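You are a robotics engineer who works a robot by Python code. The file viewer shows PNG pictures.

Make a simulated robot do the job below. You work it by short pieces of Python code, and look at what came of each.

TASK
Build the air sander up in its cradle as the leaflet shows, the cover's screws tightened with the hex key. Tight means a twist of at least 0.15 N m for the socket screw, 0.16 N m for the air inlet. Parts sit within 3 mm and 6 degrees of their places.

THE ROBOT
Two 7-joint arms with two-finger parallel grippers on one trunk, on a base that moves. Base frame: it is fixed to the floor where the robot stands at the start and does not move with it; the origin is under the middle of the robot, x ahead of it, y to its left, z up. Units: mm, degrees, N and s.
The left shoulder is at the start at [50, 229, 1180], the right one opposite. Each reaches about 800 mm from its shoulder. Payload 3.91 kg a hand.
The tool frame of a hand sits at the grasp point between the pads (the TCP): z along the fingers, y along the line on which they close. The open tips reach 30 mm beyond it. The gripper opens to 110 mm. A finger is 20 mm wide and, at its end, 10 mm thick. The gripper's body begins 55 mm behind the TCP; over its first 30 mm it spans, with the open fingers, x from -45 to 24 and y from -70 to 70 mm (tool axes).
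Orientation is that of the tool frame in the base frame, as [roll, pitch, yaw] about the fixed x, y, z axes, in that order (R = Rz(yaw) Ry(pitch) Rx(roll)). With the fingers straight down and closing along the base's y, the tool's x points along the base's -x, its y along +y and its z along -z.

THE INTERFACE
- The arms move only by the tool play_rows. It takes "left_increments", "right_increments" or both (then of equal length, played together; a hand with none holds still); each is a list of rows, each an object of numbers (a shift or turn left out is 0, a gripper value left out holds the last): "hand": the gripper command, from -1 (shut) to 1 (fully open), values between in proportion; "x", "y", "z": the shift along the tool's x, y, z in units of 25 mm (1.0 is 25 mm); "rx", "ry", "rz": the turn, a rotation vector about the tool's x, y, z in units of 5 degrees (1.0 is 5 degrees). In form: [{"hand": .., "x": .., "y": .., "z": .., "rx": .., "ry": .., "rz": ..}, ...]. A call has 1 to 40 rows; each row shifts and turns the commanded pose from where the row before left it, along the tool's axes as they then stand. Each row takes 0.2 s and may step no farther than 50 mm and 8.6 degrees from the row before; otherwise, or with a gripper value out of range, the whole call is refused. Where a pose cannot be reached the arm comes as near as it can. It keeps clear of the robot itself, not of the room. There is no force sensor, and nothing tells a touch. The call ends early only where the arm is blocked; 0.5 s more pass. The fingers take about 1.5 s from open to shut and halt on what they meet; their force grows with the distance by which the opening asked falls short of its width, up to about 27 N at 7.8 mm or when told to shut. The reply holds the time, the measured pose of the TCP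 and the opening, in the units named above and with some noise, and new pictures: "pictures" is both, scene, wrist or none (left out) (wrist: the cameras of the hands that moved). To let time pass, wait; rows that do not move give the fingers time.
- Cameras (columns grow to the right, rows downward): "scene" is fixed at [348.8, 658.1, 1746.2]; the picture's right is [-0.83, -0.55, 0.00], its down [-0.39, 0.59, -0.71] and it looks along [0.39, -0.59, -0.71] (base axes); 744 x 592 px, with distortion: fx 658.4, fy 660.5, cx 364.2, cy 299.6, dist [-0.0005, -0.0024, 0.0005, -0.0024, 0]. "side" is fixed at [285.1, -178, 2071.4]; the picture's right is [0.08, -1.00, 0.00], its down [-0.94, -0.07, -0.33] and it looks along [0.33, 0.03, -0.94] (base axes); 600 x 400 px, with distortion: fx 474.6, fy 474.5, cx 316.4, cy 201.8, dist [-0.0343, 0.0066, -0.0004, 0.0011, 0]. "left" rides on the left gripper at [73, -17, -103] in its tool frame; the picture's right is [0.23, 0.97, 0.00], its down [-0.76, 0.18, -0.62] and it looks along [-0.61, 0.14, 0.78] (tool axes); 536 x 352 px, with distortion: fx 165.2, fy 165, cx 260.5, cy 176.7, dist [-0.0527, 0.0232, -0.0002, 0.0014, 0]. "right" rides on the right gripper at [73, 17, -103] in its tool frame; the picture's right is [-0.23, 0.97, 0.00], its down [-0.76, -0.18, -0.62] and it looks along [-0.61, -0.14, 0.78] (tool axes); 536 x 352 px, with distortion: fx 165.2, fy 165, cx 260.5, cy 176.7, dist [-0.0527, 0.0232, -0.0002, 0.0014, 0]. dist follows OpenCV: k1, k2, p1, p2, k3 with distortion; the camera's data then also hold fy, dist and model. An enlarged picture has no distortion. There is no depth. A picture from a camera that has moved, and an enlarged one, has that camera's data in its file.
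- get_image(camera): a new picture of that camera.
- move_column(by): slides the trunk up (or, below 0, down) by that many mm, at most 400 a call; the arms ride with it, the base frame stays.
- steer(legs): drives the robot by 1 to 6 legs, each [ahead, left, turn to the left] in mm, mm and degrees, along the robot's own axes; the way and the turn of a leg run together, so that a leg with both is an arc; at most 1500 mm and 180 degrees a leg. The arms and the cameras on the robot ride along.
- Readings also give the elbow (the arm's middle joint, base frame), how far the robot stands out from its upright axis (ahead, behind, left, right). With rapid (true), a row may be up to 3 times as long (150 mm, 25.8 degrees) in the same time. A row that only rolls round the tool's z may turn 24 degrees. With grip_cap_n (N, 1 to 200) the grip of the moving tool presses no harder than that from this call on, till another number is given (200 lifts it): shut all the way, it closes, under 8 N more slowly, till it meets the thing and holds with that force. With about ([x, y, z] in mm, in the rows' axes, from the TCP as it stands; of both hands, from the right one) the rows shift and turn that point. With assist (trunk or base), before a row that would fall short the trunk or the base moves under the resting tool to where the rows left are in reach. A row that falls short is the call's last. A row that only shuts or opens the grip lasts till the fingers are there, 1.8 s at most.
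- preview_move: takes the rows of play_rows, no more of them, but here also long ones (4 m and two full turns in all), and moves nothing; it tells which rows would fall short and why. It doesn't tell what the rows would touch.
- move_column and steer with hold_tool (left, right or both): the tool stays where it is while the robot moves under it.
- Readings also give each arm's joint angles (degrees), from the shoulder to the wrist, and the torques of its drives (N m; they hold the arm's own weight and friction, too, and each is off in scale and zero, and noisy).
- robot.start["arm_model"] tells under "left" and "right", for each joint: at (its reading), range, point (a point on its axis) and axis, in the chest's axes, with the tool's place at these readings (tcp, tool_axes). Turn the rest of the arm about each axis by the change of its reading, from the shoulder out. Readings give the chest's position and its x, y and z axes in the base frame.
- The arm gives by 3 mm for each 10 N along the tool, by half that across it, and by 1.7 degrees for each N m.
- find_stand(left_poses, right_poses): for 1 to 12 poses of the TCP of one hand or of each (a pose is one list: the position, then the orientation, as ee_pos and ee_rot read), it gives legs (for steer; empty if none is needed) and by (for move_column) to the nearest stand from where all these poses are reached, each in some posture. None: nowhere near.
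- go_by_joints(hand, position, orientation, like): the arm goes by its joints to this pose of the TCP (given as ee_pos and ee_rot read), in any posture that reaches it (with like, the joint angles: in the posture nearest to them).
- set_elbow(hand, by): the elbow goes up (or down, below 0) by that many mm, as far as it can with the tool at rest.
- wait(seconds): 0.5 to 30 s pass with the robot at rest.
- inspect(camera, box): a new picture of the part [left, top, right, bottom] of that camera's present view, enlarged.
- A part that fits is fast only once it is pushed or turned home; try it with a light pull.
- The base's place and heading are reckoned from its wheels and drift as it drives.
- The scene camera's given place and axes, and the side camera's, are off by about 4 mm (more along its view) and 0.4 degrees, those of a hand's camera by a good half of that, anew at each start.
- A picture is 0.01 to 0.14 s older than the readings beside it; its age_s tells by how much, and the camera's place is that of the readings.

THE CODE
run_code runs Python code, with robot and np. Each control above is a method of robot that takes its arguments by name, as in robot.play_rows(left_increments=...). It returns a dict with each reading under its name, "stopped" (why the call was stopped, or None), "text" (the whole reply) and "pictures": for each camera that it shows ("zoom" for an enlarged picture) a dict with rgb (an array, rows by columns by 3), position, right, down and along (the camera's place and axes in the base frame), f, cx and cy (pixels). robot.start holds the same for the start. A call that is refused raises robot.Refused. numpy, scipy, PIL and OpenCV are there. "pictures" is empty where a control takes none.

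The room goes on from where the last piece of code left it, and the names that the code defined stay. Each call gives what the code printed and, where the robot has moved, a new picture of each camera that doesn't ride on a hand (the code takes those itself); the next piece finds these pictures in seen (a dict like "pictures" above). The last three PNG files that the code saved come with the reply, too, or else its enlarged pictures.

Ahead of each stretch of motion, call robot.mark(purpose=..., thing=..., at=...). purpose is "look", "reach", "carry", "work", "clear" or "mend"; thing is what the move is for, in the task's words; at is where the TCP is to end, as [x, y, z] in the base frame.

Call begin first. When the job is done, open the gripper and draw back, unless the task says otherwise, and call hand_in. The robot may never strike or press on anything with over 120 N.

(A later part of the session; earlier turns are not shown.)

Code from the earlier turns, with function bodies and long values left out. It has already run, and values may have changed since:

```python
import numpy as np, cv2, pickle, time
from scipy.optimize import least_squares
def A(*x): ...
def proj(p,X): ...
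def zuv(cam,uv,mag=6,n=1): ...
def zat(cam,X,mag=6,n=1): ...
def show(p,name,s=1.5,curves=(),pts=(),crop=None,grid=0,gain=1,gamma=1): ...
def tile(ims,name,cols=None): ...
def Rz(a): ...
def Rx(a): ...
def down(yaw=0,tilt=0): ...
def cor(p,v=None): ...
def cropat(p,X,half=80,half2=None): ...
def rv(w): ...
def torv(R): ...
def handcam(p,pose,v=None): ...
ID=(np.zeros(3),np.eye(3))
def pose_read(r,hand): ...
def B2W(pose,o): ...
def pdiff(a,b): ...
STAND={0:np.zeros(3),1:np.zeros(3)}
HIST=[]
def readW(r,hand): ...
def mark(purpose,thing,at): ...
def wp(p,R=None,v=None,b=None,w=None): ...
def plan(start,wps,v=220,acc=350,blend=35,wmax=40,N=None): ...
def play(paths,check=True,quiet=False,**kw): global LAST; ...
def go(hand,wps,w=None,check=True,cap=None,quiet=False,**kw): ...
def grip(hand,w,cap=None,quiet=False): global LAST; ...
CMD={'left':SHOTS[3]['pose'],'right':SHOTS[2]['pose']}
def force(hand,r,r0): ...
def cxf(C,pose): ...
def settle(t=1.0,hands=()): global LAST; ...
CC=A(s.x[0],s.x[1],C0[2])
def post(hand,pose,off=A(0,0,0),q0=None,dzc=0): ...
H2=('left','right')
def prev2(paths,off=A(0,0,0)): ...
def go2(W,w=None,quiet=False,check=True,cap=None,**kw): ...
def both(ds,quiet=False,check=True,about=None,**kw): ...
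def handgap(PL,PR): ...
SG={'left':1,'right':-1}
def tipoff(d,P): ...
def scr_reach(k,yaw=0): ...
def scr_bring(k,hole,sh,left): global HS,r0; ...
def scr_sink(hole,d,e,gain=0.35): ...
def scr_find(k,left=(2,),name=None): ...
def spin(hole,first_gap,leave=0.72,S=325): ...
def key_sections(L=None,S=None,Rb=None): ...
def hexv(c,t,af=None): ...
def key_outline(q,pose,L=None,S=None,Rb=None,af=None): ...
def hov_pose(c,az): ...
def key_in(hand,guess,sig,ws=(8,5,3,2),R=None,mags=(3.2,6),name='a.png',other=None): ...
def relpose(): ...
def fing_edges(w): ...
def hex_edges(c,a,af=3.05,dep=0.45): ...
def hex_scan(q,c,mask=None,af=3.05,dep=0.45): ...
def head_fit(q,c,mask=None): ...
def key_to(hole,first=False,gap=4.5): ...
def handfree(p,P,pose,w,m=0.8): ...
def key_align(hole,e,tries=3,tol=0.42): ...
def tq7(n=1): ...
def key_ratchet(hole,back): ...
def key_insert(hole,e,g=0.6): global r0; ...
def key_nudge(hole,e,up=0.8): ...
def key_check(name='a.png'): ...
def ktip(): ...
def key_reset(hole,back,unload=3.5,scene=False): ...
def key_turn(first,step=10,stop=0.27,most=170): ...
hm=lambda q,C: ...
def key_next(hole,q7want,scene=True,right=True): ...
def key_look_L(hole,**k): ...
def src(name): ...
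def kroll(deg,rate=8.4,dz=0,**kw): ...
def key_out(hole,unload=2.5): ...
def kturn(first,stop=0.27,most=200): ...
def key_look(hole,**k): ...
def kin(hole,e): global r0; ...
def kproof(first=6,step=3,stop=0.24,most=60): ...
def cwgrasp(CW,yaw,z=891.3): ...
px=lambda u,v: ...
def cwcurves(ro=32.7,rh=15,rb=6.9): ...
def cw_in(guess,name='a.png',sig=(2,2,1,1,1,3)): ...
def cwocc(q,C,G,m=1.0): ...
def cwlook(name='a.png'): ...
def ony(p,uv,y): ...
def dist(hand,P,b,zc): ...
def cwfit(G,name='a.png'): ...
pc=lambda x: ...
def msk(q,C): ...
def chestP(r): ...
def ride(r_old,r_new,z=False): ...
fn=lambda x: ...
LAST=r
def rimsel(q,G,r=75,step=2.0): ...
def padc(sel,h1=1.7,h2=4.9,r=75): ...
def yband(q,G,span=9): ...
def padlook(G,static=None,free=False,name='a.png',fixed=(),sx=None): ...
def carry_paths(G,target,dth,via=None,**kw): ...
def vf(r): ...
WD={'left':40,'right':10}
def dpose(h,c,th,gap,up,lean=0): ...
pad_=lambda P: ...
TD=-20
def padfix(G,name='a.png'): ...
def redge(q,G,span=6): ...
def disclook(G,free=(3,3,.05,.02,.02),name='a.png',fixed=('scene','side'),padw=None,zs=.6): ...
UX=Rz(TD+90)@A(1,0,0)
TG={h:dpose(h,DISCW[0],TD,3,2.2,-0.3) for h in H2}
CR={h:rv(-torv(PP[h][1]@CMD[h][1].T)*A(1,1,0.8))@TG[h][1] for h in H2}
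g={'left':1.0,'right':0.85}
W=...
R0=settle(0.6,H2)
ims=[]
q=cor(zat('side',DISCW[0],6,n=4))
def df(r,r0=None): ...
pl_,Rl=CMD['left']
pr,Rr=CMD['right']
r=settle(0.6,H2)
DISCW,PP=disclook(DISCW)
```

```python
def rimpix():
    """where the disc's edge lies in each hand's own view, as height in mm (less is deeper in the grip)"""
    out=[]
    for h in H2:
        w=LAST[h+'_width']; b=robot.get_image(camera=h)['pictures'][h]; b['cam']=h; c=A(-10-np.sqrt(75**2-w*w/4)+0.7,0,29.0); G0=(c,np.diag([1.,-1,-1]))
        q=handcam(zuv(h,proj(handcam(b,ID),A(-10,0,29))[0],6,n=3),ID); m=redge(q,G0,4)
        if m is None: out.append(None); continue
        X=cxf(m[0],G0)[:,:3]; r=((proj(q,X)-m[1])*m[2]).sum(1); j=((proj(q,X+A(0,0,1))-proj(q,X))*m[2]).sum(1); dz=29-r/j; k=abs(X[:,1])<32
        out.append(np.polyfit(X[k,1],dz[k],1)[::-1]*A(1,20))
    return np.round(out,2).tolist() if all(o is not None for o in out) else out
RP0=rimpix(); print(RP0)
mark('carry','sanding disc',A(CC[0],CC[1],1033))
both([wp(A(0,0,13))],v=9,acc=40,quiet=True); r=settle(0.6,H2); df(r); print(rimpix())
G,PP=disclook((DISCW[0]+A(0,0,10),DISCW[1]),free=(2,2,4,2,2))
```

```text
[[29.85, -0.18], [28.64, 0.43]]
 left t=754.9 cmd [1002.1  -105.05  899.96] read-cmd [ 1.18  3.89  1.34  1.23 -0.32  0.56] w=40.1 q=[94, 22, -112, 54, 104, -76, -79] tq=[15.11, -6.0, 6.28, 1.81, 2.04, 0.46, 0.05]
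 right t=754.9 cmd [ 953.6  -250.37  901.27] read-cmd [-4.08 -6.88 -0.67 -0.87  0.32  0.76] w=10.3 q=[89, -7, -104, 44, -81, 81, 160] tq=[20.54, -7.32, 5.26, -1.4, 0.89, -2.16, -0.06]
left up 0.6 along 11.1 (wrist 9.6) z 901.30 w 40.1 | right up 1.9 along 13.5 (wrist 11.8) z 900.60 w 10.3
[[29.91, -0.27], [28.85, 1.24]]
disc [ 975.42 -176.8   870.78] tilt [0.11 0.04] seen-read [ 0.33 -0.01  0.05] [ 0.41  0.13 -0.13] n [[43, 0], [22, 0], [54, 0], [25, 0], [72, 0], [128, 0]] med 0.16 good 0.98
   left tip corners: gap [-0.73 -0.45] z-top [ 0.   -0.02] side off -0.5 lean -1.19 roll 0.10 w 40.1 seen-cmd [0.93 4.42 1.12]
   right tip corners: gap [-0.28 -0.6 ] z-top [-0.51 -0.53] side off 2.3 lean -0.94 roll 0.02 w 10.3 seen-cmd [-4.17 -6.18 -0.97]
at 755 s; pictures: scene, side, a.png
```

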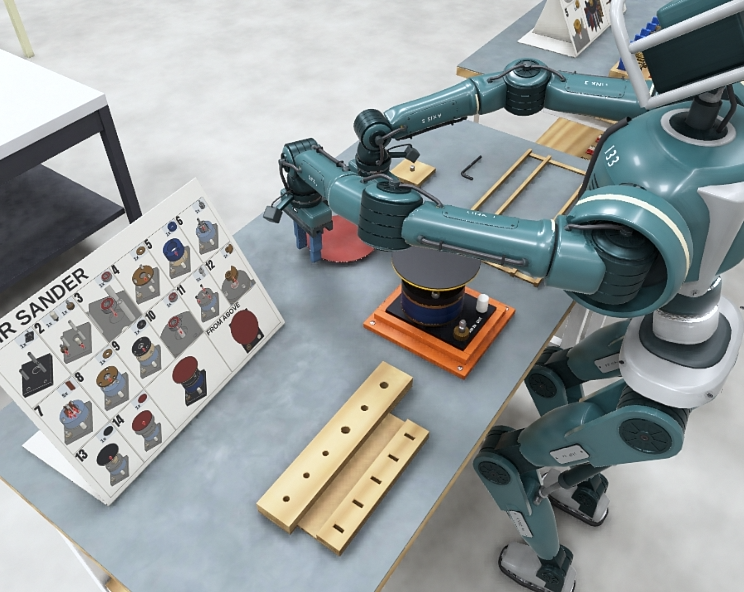

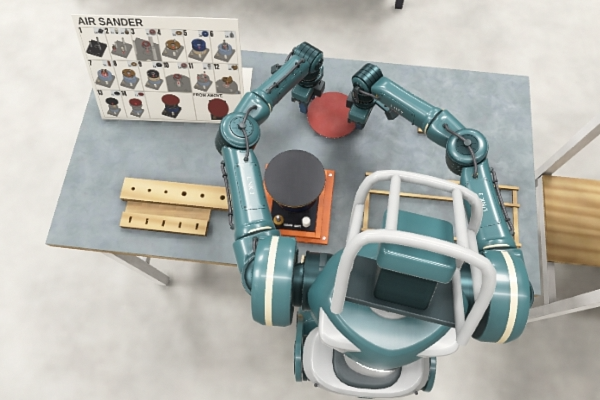

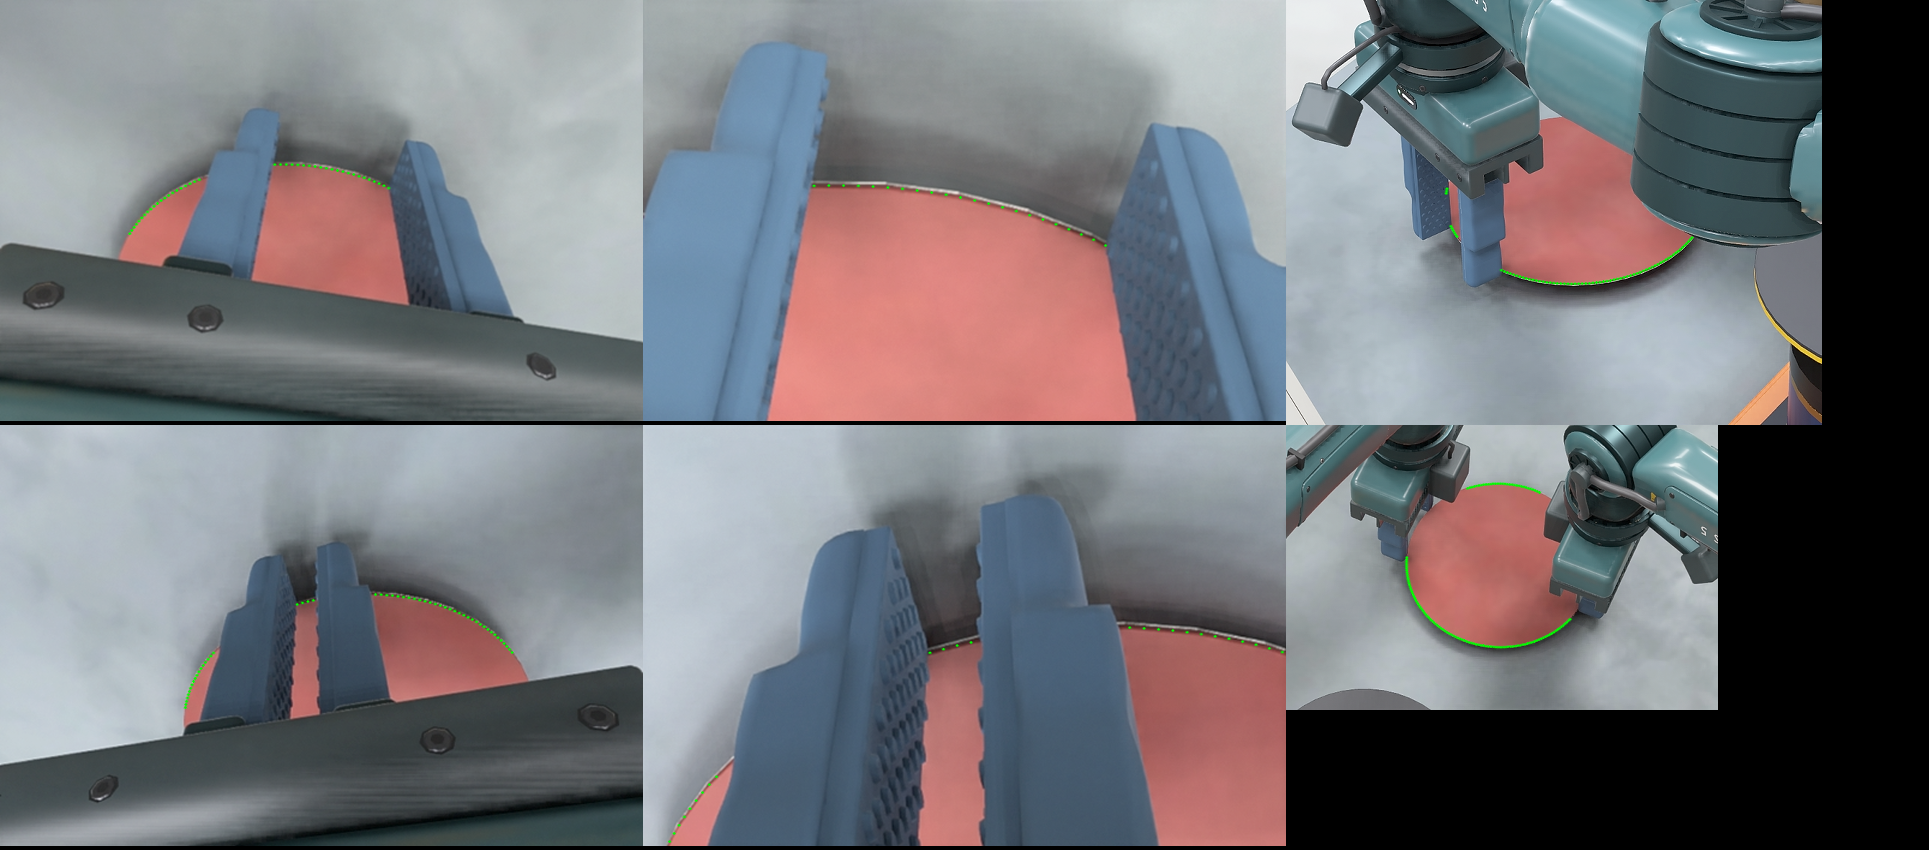

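```python
def offs(h,lo):
    o=[]
    for i,(g,c,r) in enumerate(HIST):
        if g==h and i>=lo:
            P=B2W(pose_read(r,h),STAND[2]); t=np.array(r[h+'_joint torques']); o.append((i,r['time'],c[0],pdiff(P,c),np.hypot(t[4],t[5]),r['chest position'][1]))
    return o
for h in H2:
    print(h); last=None
    for i,t,p,d,w,cy in offs(h,265):
        if w<0.6 and (last is None or np.linalg.norm(p-last)>25): print(' ',i,t,p.round(0),d.round(2),round(w,2),cy); last=p
```

```text
left
  265 490.2 [695. -56. 988.] [-2.16  0.   -1.62  0.23  0.16 -0.24] 0.21 -171.2
  266 496.1 [ 755. -165. 1117.] [-0.39  0.2  -0.3   0.4   0.1   0.11] 0.12 -171.2
  275 507.8 [ 778. -220. 1060.] [ 0.09  0.11 -0.3   0.35 -0.05  0.11] 0.06 -172.1
  284 517.1 [ 692. -131. 1019.] [-1.06 -2.84 -0.18  0.47  0.03  0.01] 0.1 -172.2
  340 575.5 [ 764.  -96. 1018.] [-0.13 -1.25  1.01  0.34  0.18  0.21] 0.1 -172.3
  356 599.0 [ 765.  -96. 1044.] [-1.7  -1.14 -0.    0.37  0.07  0.11] 0.05 -171.6
  358 603.7 [ 695.  -57. 1018.] [ 0.68  2.4   4.72  0.08 -0.1   0.15] 0.38 -169.8
  394 644.8 [ 692. -130. 1027.] [ 0.28  0.94 -1.02  0.38  0.25  0.11] 0.06 -172.0
  404 656.6 [ 764.  -95. 1020.] [-0.71 -0.82 -0.64  0.17  0.06  0.27] 0.08 -172.1
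  413 666.5 [ 777. -219. 1060.] [-0.67  0.65 -0.54  0.1  -0.08 -0.08] 0.08 -170.7
  424 676.3 [ 765.   75. 1080.] [-0.19  1.66  1.    0.19  0.07  0.21] 0.03 -170.7
  447 708.6 [ 903. -247. 1083.] [-1.13 -0.39 -0.54  0.22  0.    0.21] 0.1 -172.0
  449 714.8 [ 939. -384.  918.] [-0.86 -2.72  0.36  0.55 -0.26  0.22] 0.11 -302.1
  477 736.5 [ 722.  -94. 1042.] [-1.08 -1.88 -1.6   0.21 -0.07  0.21] 0.09 -300.6
  485 745.7 [1006.  -92.  911.] [-0.81  0.35  1.3   0.41 -0.04  0.21] 0.04 -302.7
right
  267 496.1 [ 878. -599.  901.] [ 0.83  0.67 -0.   -0.22 -0.28  0.44] 0.29 -171.2
  430 683.3 [ 893. -325.  917.] [-1.49  2.35 -1.7  -0.15 -0.24  0.51] 0.42 -170.8
  432 684.9 [ 894. -326.  892.] [-2.34  2.59  0.2  -0.07 -0.12  0.81] 0.19 -170.8
  434 691.3 [ 719. -103. 1022.] [-6.2  -0.55 -2.58 -0.11 -0.3   0.46] 0.2 -170.7
  440 697.0 [ 724. -103.  994.] [-5.05 -0.46 -1.38 -0.   -0.18  0.66] 0.23 -170.8
  448 708.6 [ 985. -407. 1083.] [-4.39  0.5  -0.54  0.05 -0.09  0.6 ] 0.26 -172.0
  450 714.8 [1019. -539.  919.] [-2.43 -1.51 -0.69  0.03 -0.15  0.86] 0.3 -302.1
  478 736.5 [ 944. -262.  911.] [-4.43 -2.51  1.   -0.   -0.    0.51] 0.22 -300.6
at 755 s; pictures: none, as the robot has not moved
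```

```python
CMD['left']=(CMD['left'][0]+A(-1.0,0,0.7),rv([0.35,-0.08,0.18])@CMD['left'][1]); CMD['right']=(CMD['right'][0]+A(-5.0,-3.0,0.5),rv([0.05,-0.05,0.6])@CMD['right'][1])
mark('reach','sanding disc',CMD['left'][0]-UX*11.6-A(0,0,13))
both([wp(A(0,0,-13))],v=12,acc=50,quiet=True); df(LAST)
r=grip('left',88,quiet=True); WD['left']=88; df(r)
adv=np.sqrt(75**2-20**2)-np.sqrt(75**2-44.5**2); print(adv)
go('left',[wp(CMD['left'][0]-UX*adv,CMD['left'][1])],v=9,quiet=True); r=settle(0.6,H2); df(r)
DISCW,PP=disclook(DISCW); print(rimpix())
```

```text
left up 2.3 along 11.2 (wrist 9.7) z 890.20 w 40.1 | right up 9.7 along 14.9 (wrist 12.9) z 889.80 w 10.3
left up 2.3 along 0.4 (wrist 0.8) z 889.90 w 87.6 | right up 5.9 along 4.9 (wrist 4.2) z 888.90 w 10.2
11.912396550325454
 left t=760.1 cmd [ 997.03 -116.24  887.66] read-cmd [ 1.81  4.66  2.34  0.79 -0.21  0.48] w=88.8 q=[92, 21, -111, 55, 103, -75, -78] tq=[12.69, -5.65, 4.85, 2.53, 1.88, 0.5, 0.07]
 right t=760.1 cmd [ 948.6  -253.37  888.77] read-cmd [-1.29 -2.99  0.83 -0.55  0.23  0.16] w=10.3 q=[88, -8, -104, 44, -81, 80, 160] tq=[17.05, -7.45, 4.22, -1.52, 0.6, -2.08, -0.17]
left up 5.5 along 10.4 (wrist 9.0) z 890.00 w 88.8 | right up 8.1 along 13.0 (wrist 11.1) z 889.60 w 10.3
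disc [ 975.85 -176.12  860.34] tilt [-0.02  0.02] seen-read [1.18 1.06 0.39] [ 1.03  0.13 -0.05] n [[65, 0], [50, 0], [55, 0], [25, 0], [104, 0], [117, 0]] med 0.22 good 0.95
   left tip corners: gap [-0.23 -0.07] z-top [0.26 0.14] side off -0.1 lean -1.03 roll 0.09 w 88.8 seen-cmd [2.2  5.79 3.02]
   right tip corners: gap [-0.44 -0.53] z-top [-0.72 -0.72] side off 0.7 lean -0.64 roll 0.02 w 10.3 seen-cmd [-0.4  -2.07  0.99]
[[29.42, -0.17], [28.6, 0.61]]
at 760 s; pictures: scene, side, a.png
```

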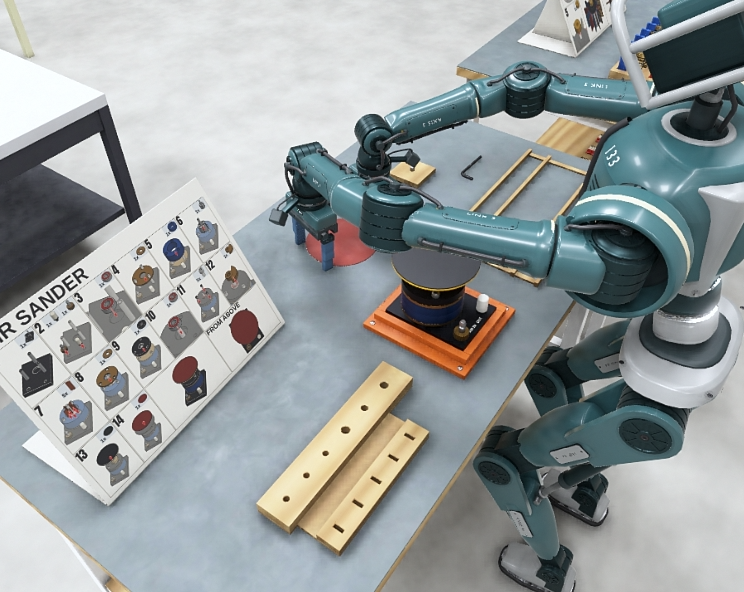

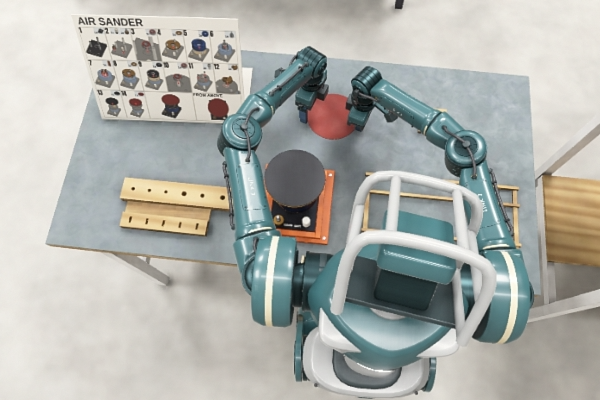

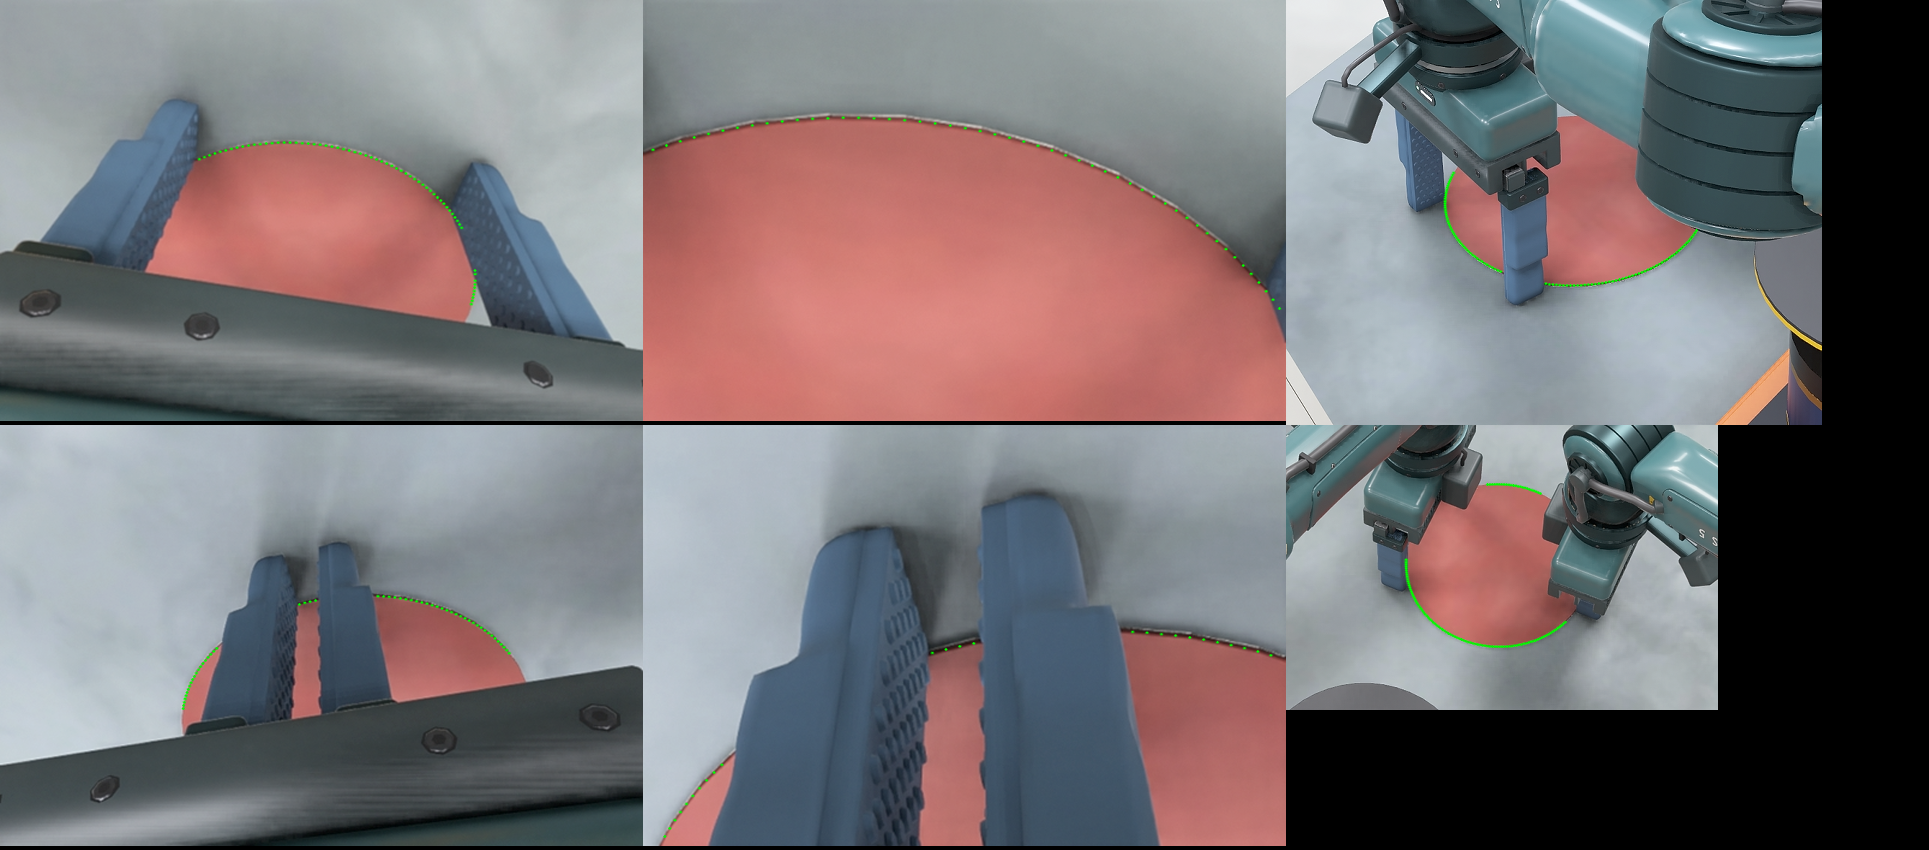

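```python
CP=A(-10,0,29.4)
def leaned(P,l):
    R=P[1]@(down(0).T@down(0,l)); return P[0]+P[1]@CP-R@CP,R
def dcarry(o,ds,lean=0,sqz=0,corr=None,**kw):
    P,_=plan((np.zeros(3),np.eye(3)),ds,**kw); n=len(P); out={}
    for h in H2:
        out[h]=[]
        for i,(d,R) in enumerate(P):
            f=(i+1)/n; f=f*f*(3-2*f); Q=(o+R@(CMD[h][0]-o)+d,R@CMD[h][1]); p=Q[0]-Q[1][:,0]*sqz*min(1,(i+1)/3)+(corr[h]*f if corr else 0)
            out[h].append(leaned((p,Q[1]),lean*f))
    return out
mark('carry','sanding disc',A(CC[0],CC[1],1033))
o=DISCW[0]
Pp=dcarry(o,[wp(A(0,0,17),None,v=14,b=6),wp(A(-40,14,22),Rz(22),v=50)],lean=3,sqz=0.4,acc=45,wmax=11); print(len(Pp['left']),prev2(Pp),[post(h,Pp[h][-1]) for h in H2],handgap(Pp['left'][-1],Pp['right'][-1]))
play({h:(Pp[h],None) for h in H2},quiet=True); r=settle(0.5,H2); TD+=22; UX=Rz(TD+90)@A(1,0,0); df(r); print(rimpix())
G,PP=disclook((DISCW[0]+A(-40,14,19.5),np.eye(3)),free=(3,3,4,2,2))
```

```text
21 every row is in reach [[96, 35, -109, 80, 100, -74, -46], [90, -4, -101, 50, -81, 79, 142]] 51.536203952691295
 left t=765.1 cmd [933.01 -97.54 909.1 ] read-cmd [ 0.05 -1.2   0.2   0.22 -0.02 -0.22] w=87.4 q=[100, 35, -114, 80, 103, -71, -46] tq=[14.21, -1.38, 4.79, -0.99, 0.06, 0.01, 0.06]
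 right t=765.1 cmd [ 939.57 -245.08  910.21] read-cmd [-1.83  2.37 -0.31  0.02 -0.36  0.14] w=10.3 q=[90, -5, -102, 50, -81, 79, 142] tq=[19.17, -1.7, 4.12, -2.1, 0.11, 0.23, -0.12]
left up 1.1 along 1.5 (wrist 0.2) z 909.30 w 87.4 | right up -0.4 along 0.5 (wrist 0.4) z 909.90 w 10.3
code272:9: RankWarning: Polyfit may be poorly conditioned
  out.append(np.polyfit(X[k,1],dz[k],1)[::-1]*A(1,20))
[[40.72, 7.13], [14.02, -47.61]]
disc [ 948.2  -172.77  860.57] tilt [-0.12  0.21] seen-read [0.97 0.98 0.52] [ 1.42 -0.53  0.29] n [[72, 0], [54, 0], [97, 0], [43, 0], [51, 0], [122, 0]] med 0.19 good 0.98
   left tip corners: gap [10.25 -2.97] z-top [19.16 19.51] side off 11.8 lean 2.52 roll -0.02 w 87.4 seen-cmd [0.93 0.32 0.25]
   right tip corners: gap [-16.33 -14.28] z-top [19.97 19.87] side off -11.7 lean 2.97 roll 0.35 w 10.3 seen-cmd [-0.41  2.08 -0.13]
at 765 s; pictures: scene, side, a.png
```

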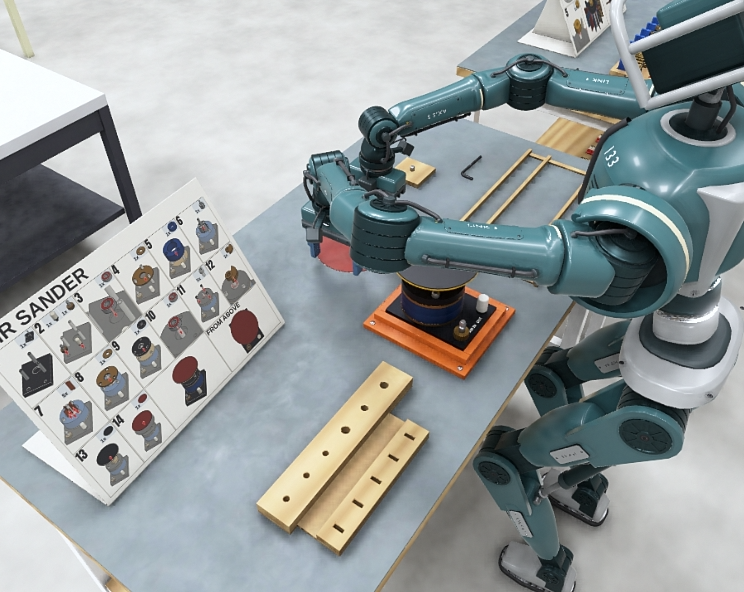

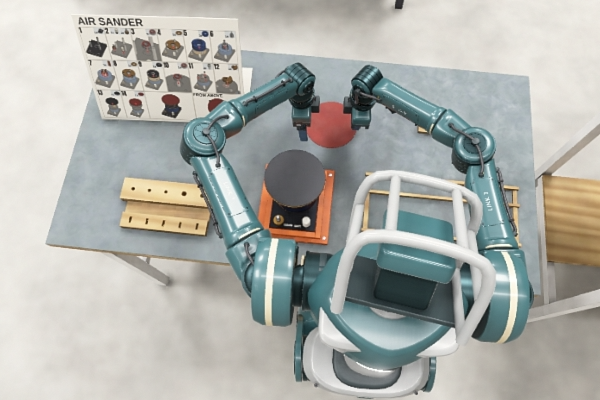

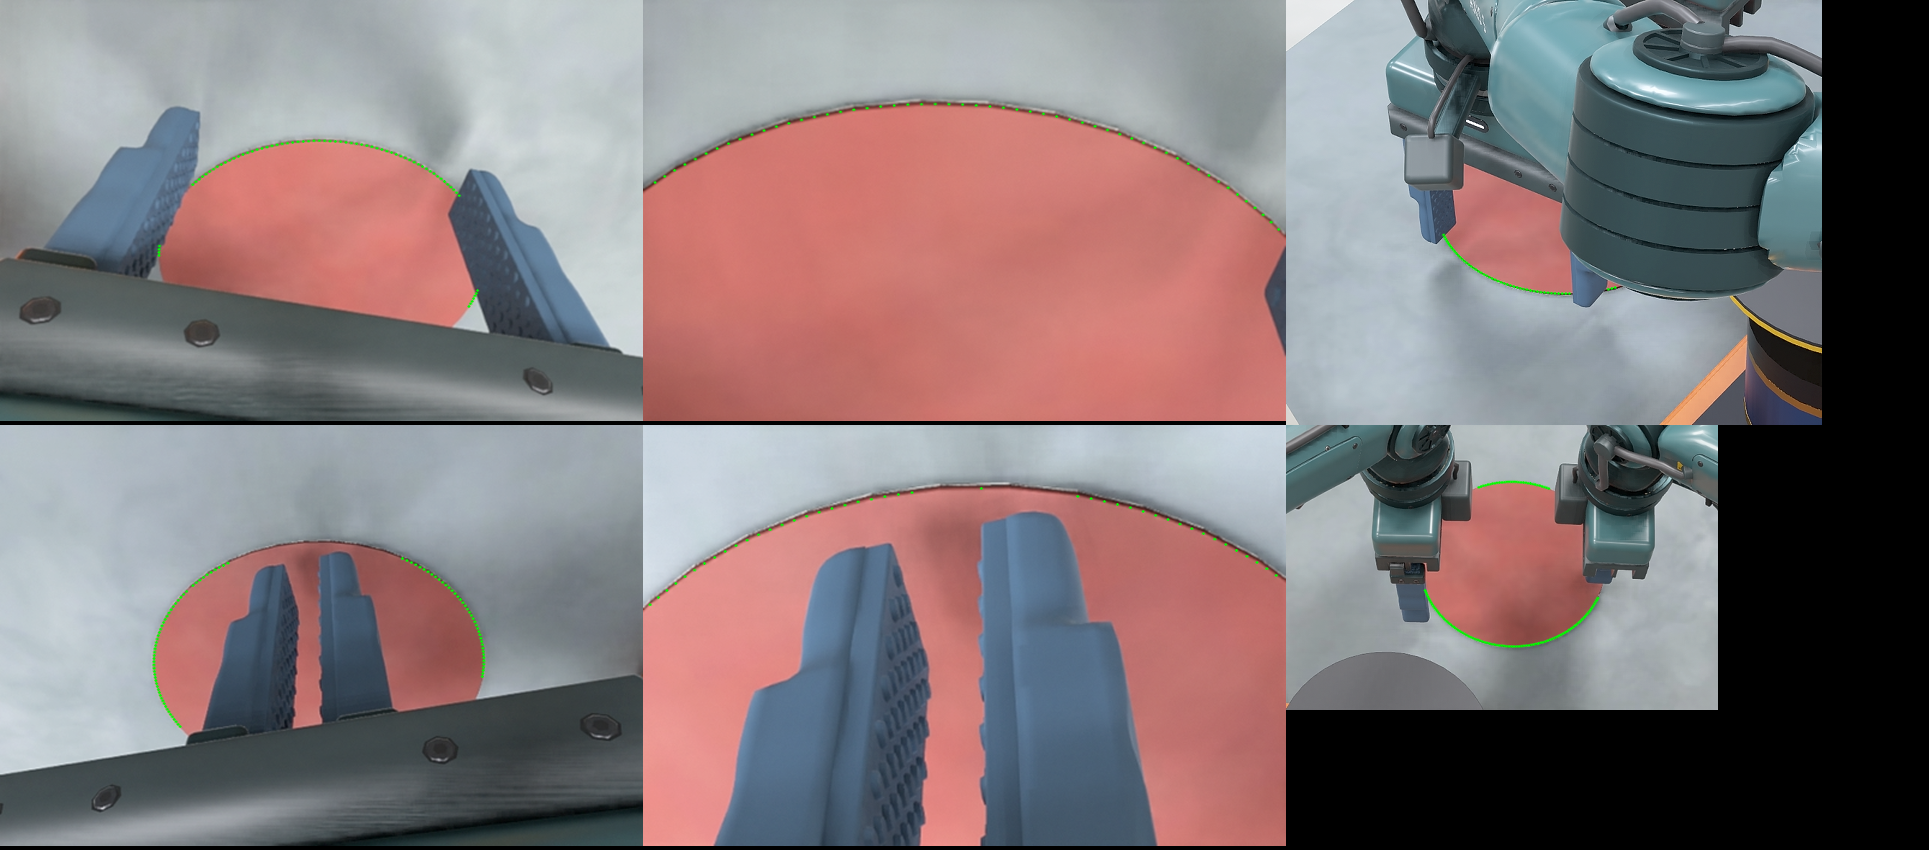

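```python
DISCW,PP=disclook((A(948.2,-172.8,860.4),np.eye(3)),name=None); WD={'left':88,'right':88}
TG={h:dpose(h,DISCW[0],TD,5,2.4,-0.3) for h in H2}
CR={h:rv(-torv(PP[h][1]@CMD[h][1].T)*A(1,1,0.8))@TG[h][1] for h in H2}
W={h:[wp(CMD[h][0]+(TG[h][0]-PP[h][0])*A(1,1,.35),CR[h],b=4,w=88 if h=='right' else None),wp(CMD[h][0]+(TG[h][0]-PP[h][0]),CR[h],v=14)] for h in H2}
print(handgap(TG['left'],TG['right']),{h:(TG[h][0]-PP[h][0]).round(1) for h in H2})
mark('mend','sanding disc',TG['right'][0])
go2(W,v=14,quiet=True); R0=settle(0.6,H2)
DISCW,PP=disclook(DISCW)
```

```text
disc [ 948.35 -172.79  860.4 ] tilt [0.   0.01] seen-read [0.94 0.87 0.41] [ 1.56 -0.38  0.04] n [[72, 0], [55, 0], [128, 0], [53, 0], [50, 0], [123, 0]] med 0.16 good 0.99
   left tip corners: gap [10.27 -3.06] z-top [19.28 19.36] side off 12.0 lean 2.53 roll -0.05 w 87.4 seen-cmd [0.9  0.22 0.14]
   right tip corners: gap [-16.55 -14.5 ] z-top [20.02 19.96] side off -11.7 lean 2.98 roll 0.37 w 10.3 seen-cmd [-0.27  2.23 -0.38]
34.08046169473327 {'left': array([ 11.8,   0.1, -17.5]), 'right': array([ 11.7,  -5.5, -18.1])}
 left t=768.1 cmd [944.82 -97.45 891.61] read-cmd [ 0.44 -1.32 -0.11 -0.22  0.01 -0.14] w=87.4 q=[97, 32, -115, 76, 102, -71, -47] tq=[15.36, -0.61, 4.66, -0.86, 0.05, -0.04, 0.05]
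 right t=768.1 cmd [ 951.26 -250.56  892.13] read-cmd [ 0.7   2.13 -0.03 -0.11  0.06 -0.17] w=88.2 q=[88, -10, -103, 40, -82, 81, 138] tq=[19.46, -1.48, 3.04, -1.82, 0.07, 0.34, -0.1]
disc [ 948.26 -172.91  860.4 ] tilt [-0.    0.01] seen-read [0.82 0.56 0.59] [ 0.7  -0.69  0.03] n [[73, 0], [53, 0], [72, 0], [54, 0], [73, 0], [113, 0]] med 0.21 good 1.00
   left tip corners: gap [3.63 4.09] z-top [1.77 1.71] side off -0.4 lean 0.12 roll 0.05 w 87.4 seen-cmd [1.09 0.22 0.51]
   right tip corners: gap [4.7  3.74] z-top [1.2 1.8] side off 0.9 lean -0.40 roll -0.40 w 88.2 seen-cmd [ 0.35  2.13 -0.16]
at 768 s; pictures: scene, side, a.png
```

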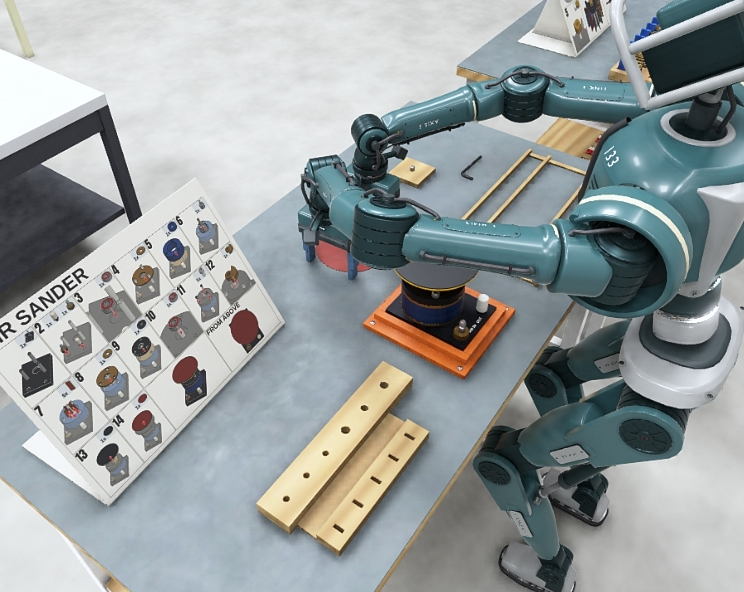

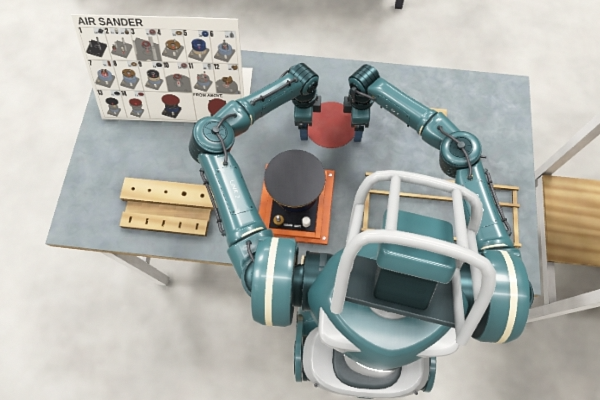

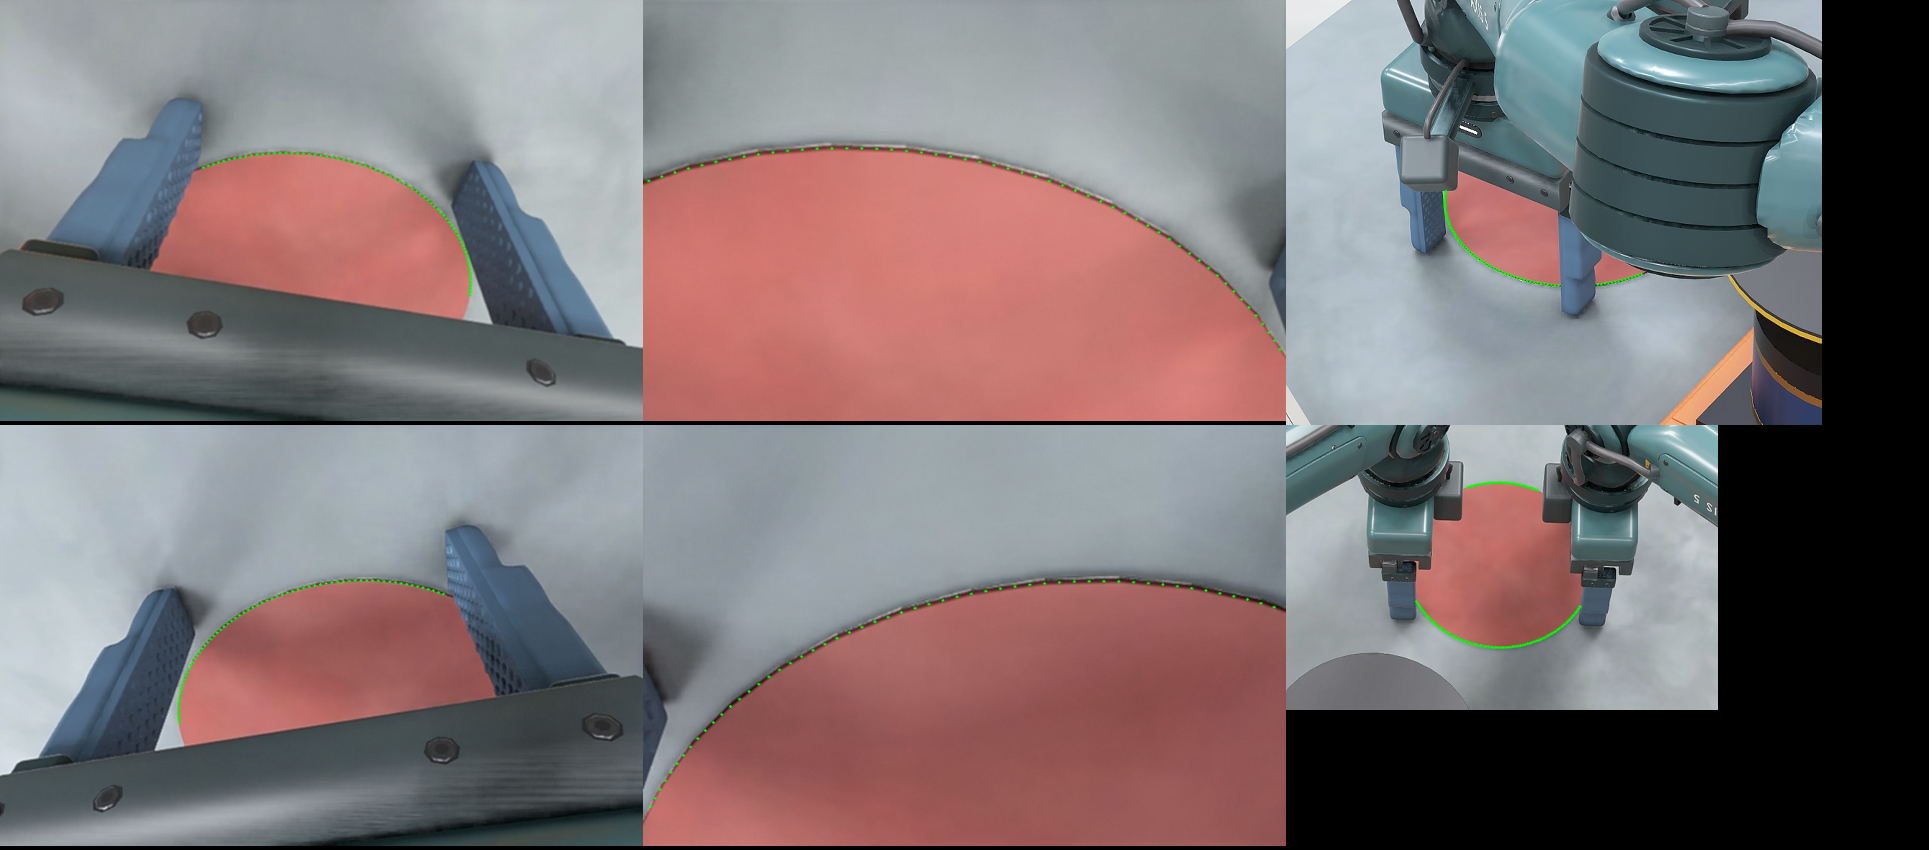

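```python
pl_,Rl=leaned(CMD['left'],-0.3); pr,Rr=CMD['right']; Rr=Rr@Rx(0.3)
a=pl_+Rl@A(0,-0.3,0)-A(0,0,4.0); b=pr+Rr@A(0,0.6,0)-A(0,0,3.8)
go2({'left':[wp(a,Rl,b=0.7),wp(a-UX*(4.8+4.2),Rl)],'right':[wp(b,Rr,b=0.7),wp(b+UX*(5.2+4.2),Rr)]},v=7,quiet=True); r=settle(0.5,H2); df(r)
def rimpix():
    """the disc's edge in each hand's own view, as depth on the fingers (tool z) and slope"""
    out=[]
    for h in H2:
        w=LAST[h+'_width']; b=robot.get_image(camera=h)['pictures'][h]; b['cam']=h; c=A(-10-np.sqrt(75**2-w*w/4)+0.3,0,29.0); G0=(c,np.diag([1.,-1,-1]))
        q=handcam(zuv(h,proj(handcam(b,ID),A(-8,0,29))[0],3.6,n=3),ID); x=np.zeros(3); hinge=A(c[0]+np.sqrt(75**2-w*w/4),0,29)
        Gf=lambda x:(lambda R:(hinge+R@(c-hinge)+A(0,0,x[0]),R@G0[1]))(rv([x[1],x[2],0]))
        for span in (10,5,3):
            m=redge(q,Gf(x),span)
            if m is None or len(m[0])<10: break
            x=least_squares(lambda x:np.r_[((proj(q,cxf(m[0],Gf(x))[:,:3])-m[1])*m[2]).sum(1),x/A(20,3,30)],x,loss='cauchy',f_scale=1).x
        out.append('%s top at z %.2f roll %.2f pitch %.1f (n %d)'%(h,29+x[0],x[1],x[2],0 if m is None else len(m[0])))
    print(' | '.join(out))
rimpix(); DISCW,PP=disclook(DISCW)
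```

```text
left t=771.5 cmd [ 944.84 -106.61  887.66] read-cmd [ 2.25  3.15  2.64  0.29 -0.07  0.26] w=88.7 q=[97, 30, -115, 75, 101, -72, -46] tq=[12.43, -4.34, 4.98, 1.23, 1.08, 0.75, 0.03]
 right t=771.5 cmd [ 950.34 -241.19  888.33] read-cmd [ 0.6  -1.15  2.37 -0.41  0.05  0.13] w=88.4 q=[88, -11, -103, 39, -82, 80, 137] tq=[15.53, -7.25, 3.4, -0.75, 0.86, -1.2, -0.04]
left up 5.5 along 7.1 (wrist 6.1) z 890.30 w 88.7 | right up 8.6 along 9.3 (wrist 7.9) z 890.70 w 88.4
left top at z 30.75 roll -0.13 pitch -2.1 (n 70) | right top at z 30.29 roll -0.33 pitch -2.9 (n 71)
disc [ 948.56 -172.48  860.4 ] tilt [-0.    0.02] seen-read [0.08 0.25 0.56] [0.86 0.14 0.1 ] n [[65, 0], [50, 0], [64, 0], [51, 0], [66, 0], [95, 0]] med 0.18 good 0.92
   left tip corners: gap [-0.7  -0.49] z-top [-0.01 -0.  ] side off -0.2 lean -0.77 roll 0.01 w 88.7 seen-cmd [1.01 3.42 2.86]
   right tip corners: gap [-0.57 -0.31] z-top [0.11 0.16] side off -0.2 lean -0.66 roll -0.05 w 88.4 seen-cmd [ 0.41 -0.96  2.32]
at 771 s; pictures: scene, side, a.png
```

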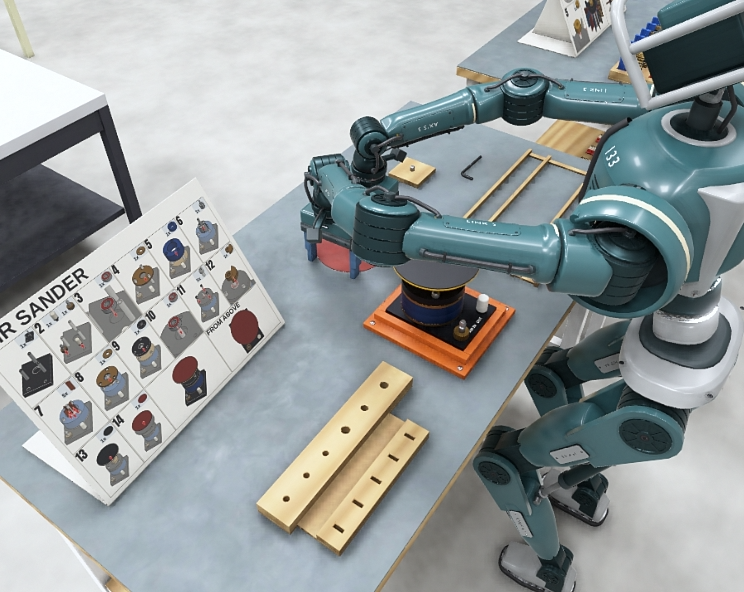

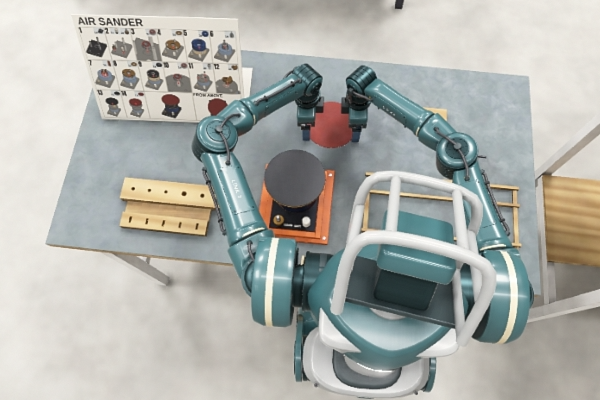

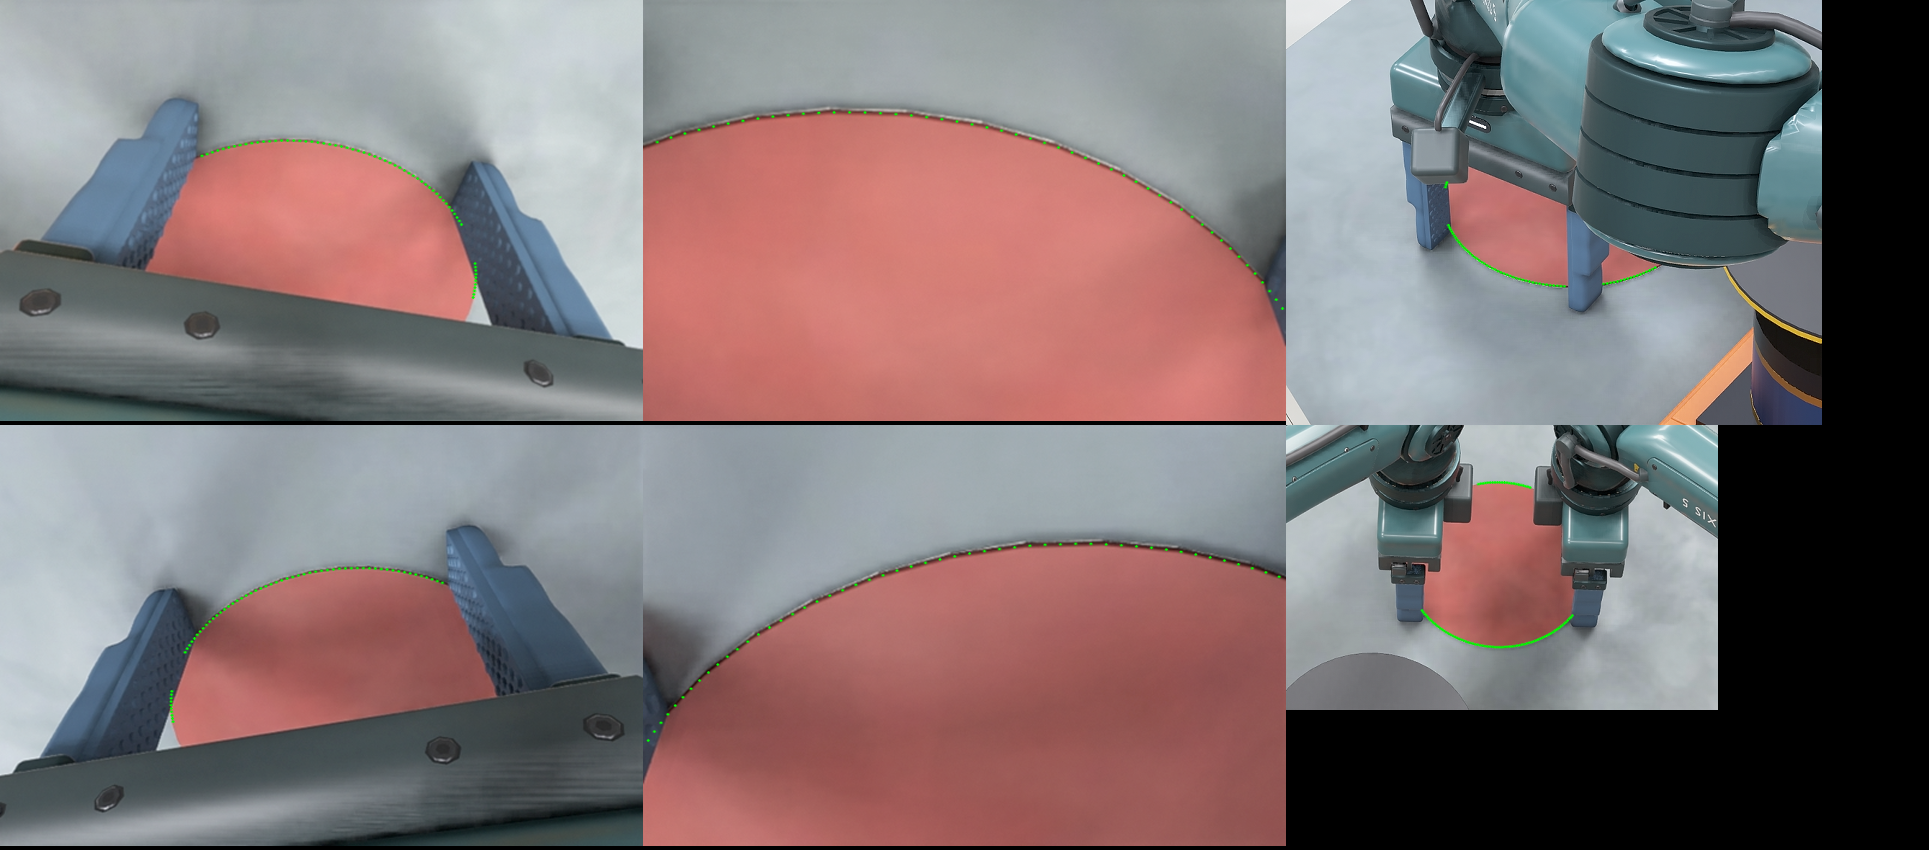

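```python
LV=2*np.sqrt(75**2-44.3**2); SAG=75-LV/2
def ease(n): t=np.arange(1,n+1)/n; return t*t*(3-2*t)
pl_,Rl=CMD['left']; pr,Rr=CMD['right']; B0={h:CMD[h] for h in H2}; n=10
PR_=[];PL_=[]
for i,f in enumerate(ease(n)):
    z=34.5*f; al=np.arcsin(max(0,z-2.5)/(LV+SAG)); k=min(1,(i+1)/2)
    PR_.append((pr+A(0,0,z)+UX*(LV*(1-np.cos(al))+1.0*k),Rr)); PL_.append((pl_-A(0,0,2.5*k)-UX*0.6*k,Rl))
mark('mend','sanding disc',PR_[-1][0])
r=play({'left':(PL_,None),'right':(PR_,None)},quiet=True); df(r); rimpix()
c=(readW(r,'left')[0]+readW(r,'right')[0])/2; al=np.degrees(al); axis=np.cross(UX,A(0,0,1))
G,PP=disclook((A(DISCW[0][0],DISCW[0][1],860.4+75*np.sin(np.radians(al))),rv(-axis*al)),free=(2,2,3,2,2))
```

```text
left up 9.0 along 3.0 (wrist 2.6) z 890.80 w 87.6 | right up 1.2 along 0.1 (wrist 0.0) z 922.80 w 87.2
left top at z 30.19 roll -0.21 pitch -0.6 (n 68) | right top at z 24.99 roll 0.11 pitch -9.3 (n 7)
disc [ 947.57 -176.48  861.64] tilt [-1.29  0.24] seen-read [ 0.7   0.34 -0.03] [ 2.85 -6.37 -0.1 ] n [[66, 0], [49, 0], [30, 0], [9, 0], [68, 0], [95, 0]] med 0.22 good 0.87
   left tip corners: gap [-0.38 -0.04] z-top [-0.16  0.34] side off -0.3 lean -0.15 roll -0.03 w 87.6 seen-cmd [0.28 1.22 5.24]
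   right tip corners: gap [-2.27 -6.79] z-top [29.11 28.39] side off 3.9 lean -0.15 roll 0.19 w 87.2 seen-cmd [ 3.43 -4.09 -1.2 ]
at 774 s; pictures: scene, side, a.png
```

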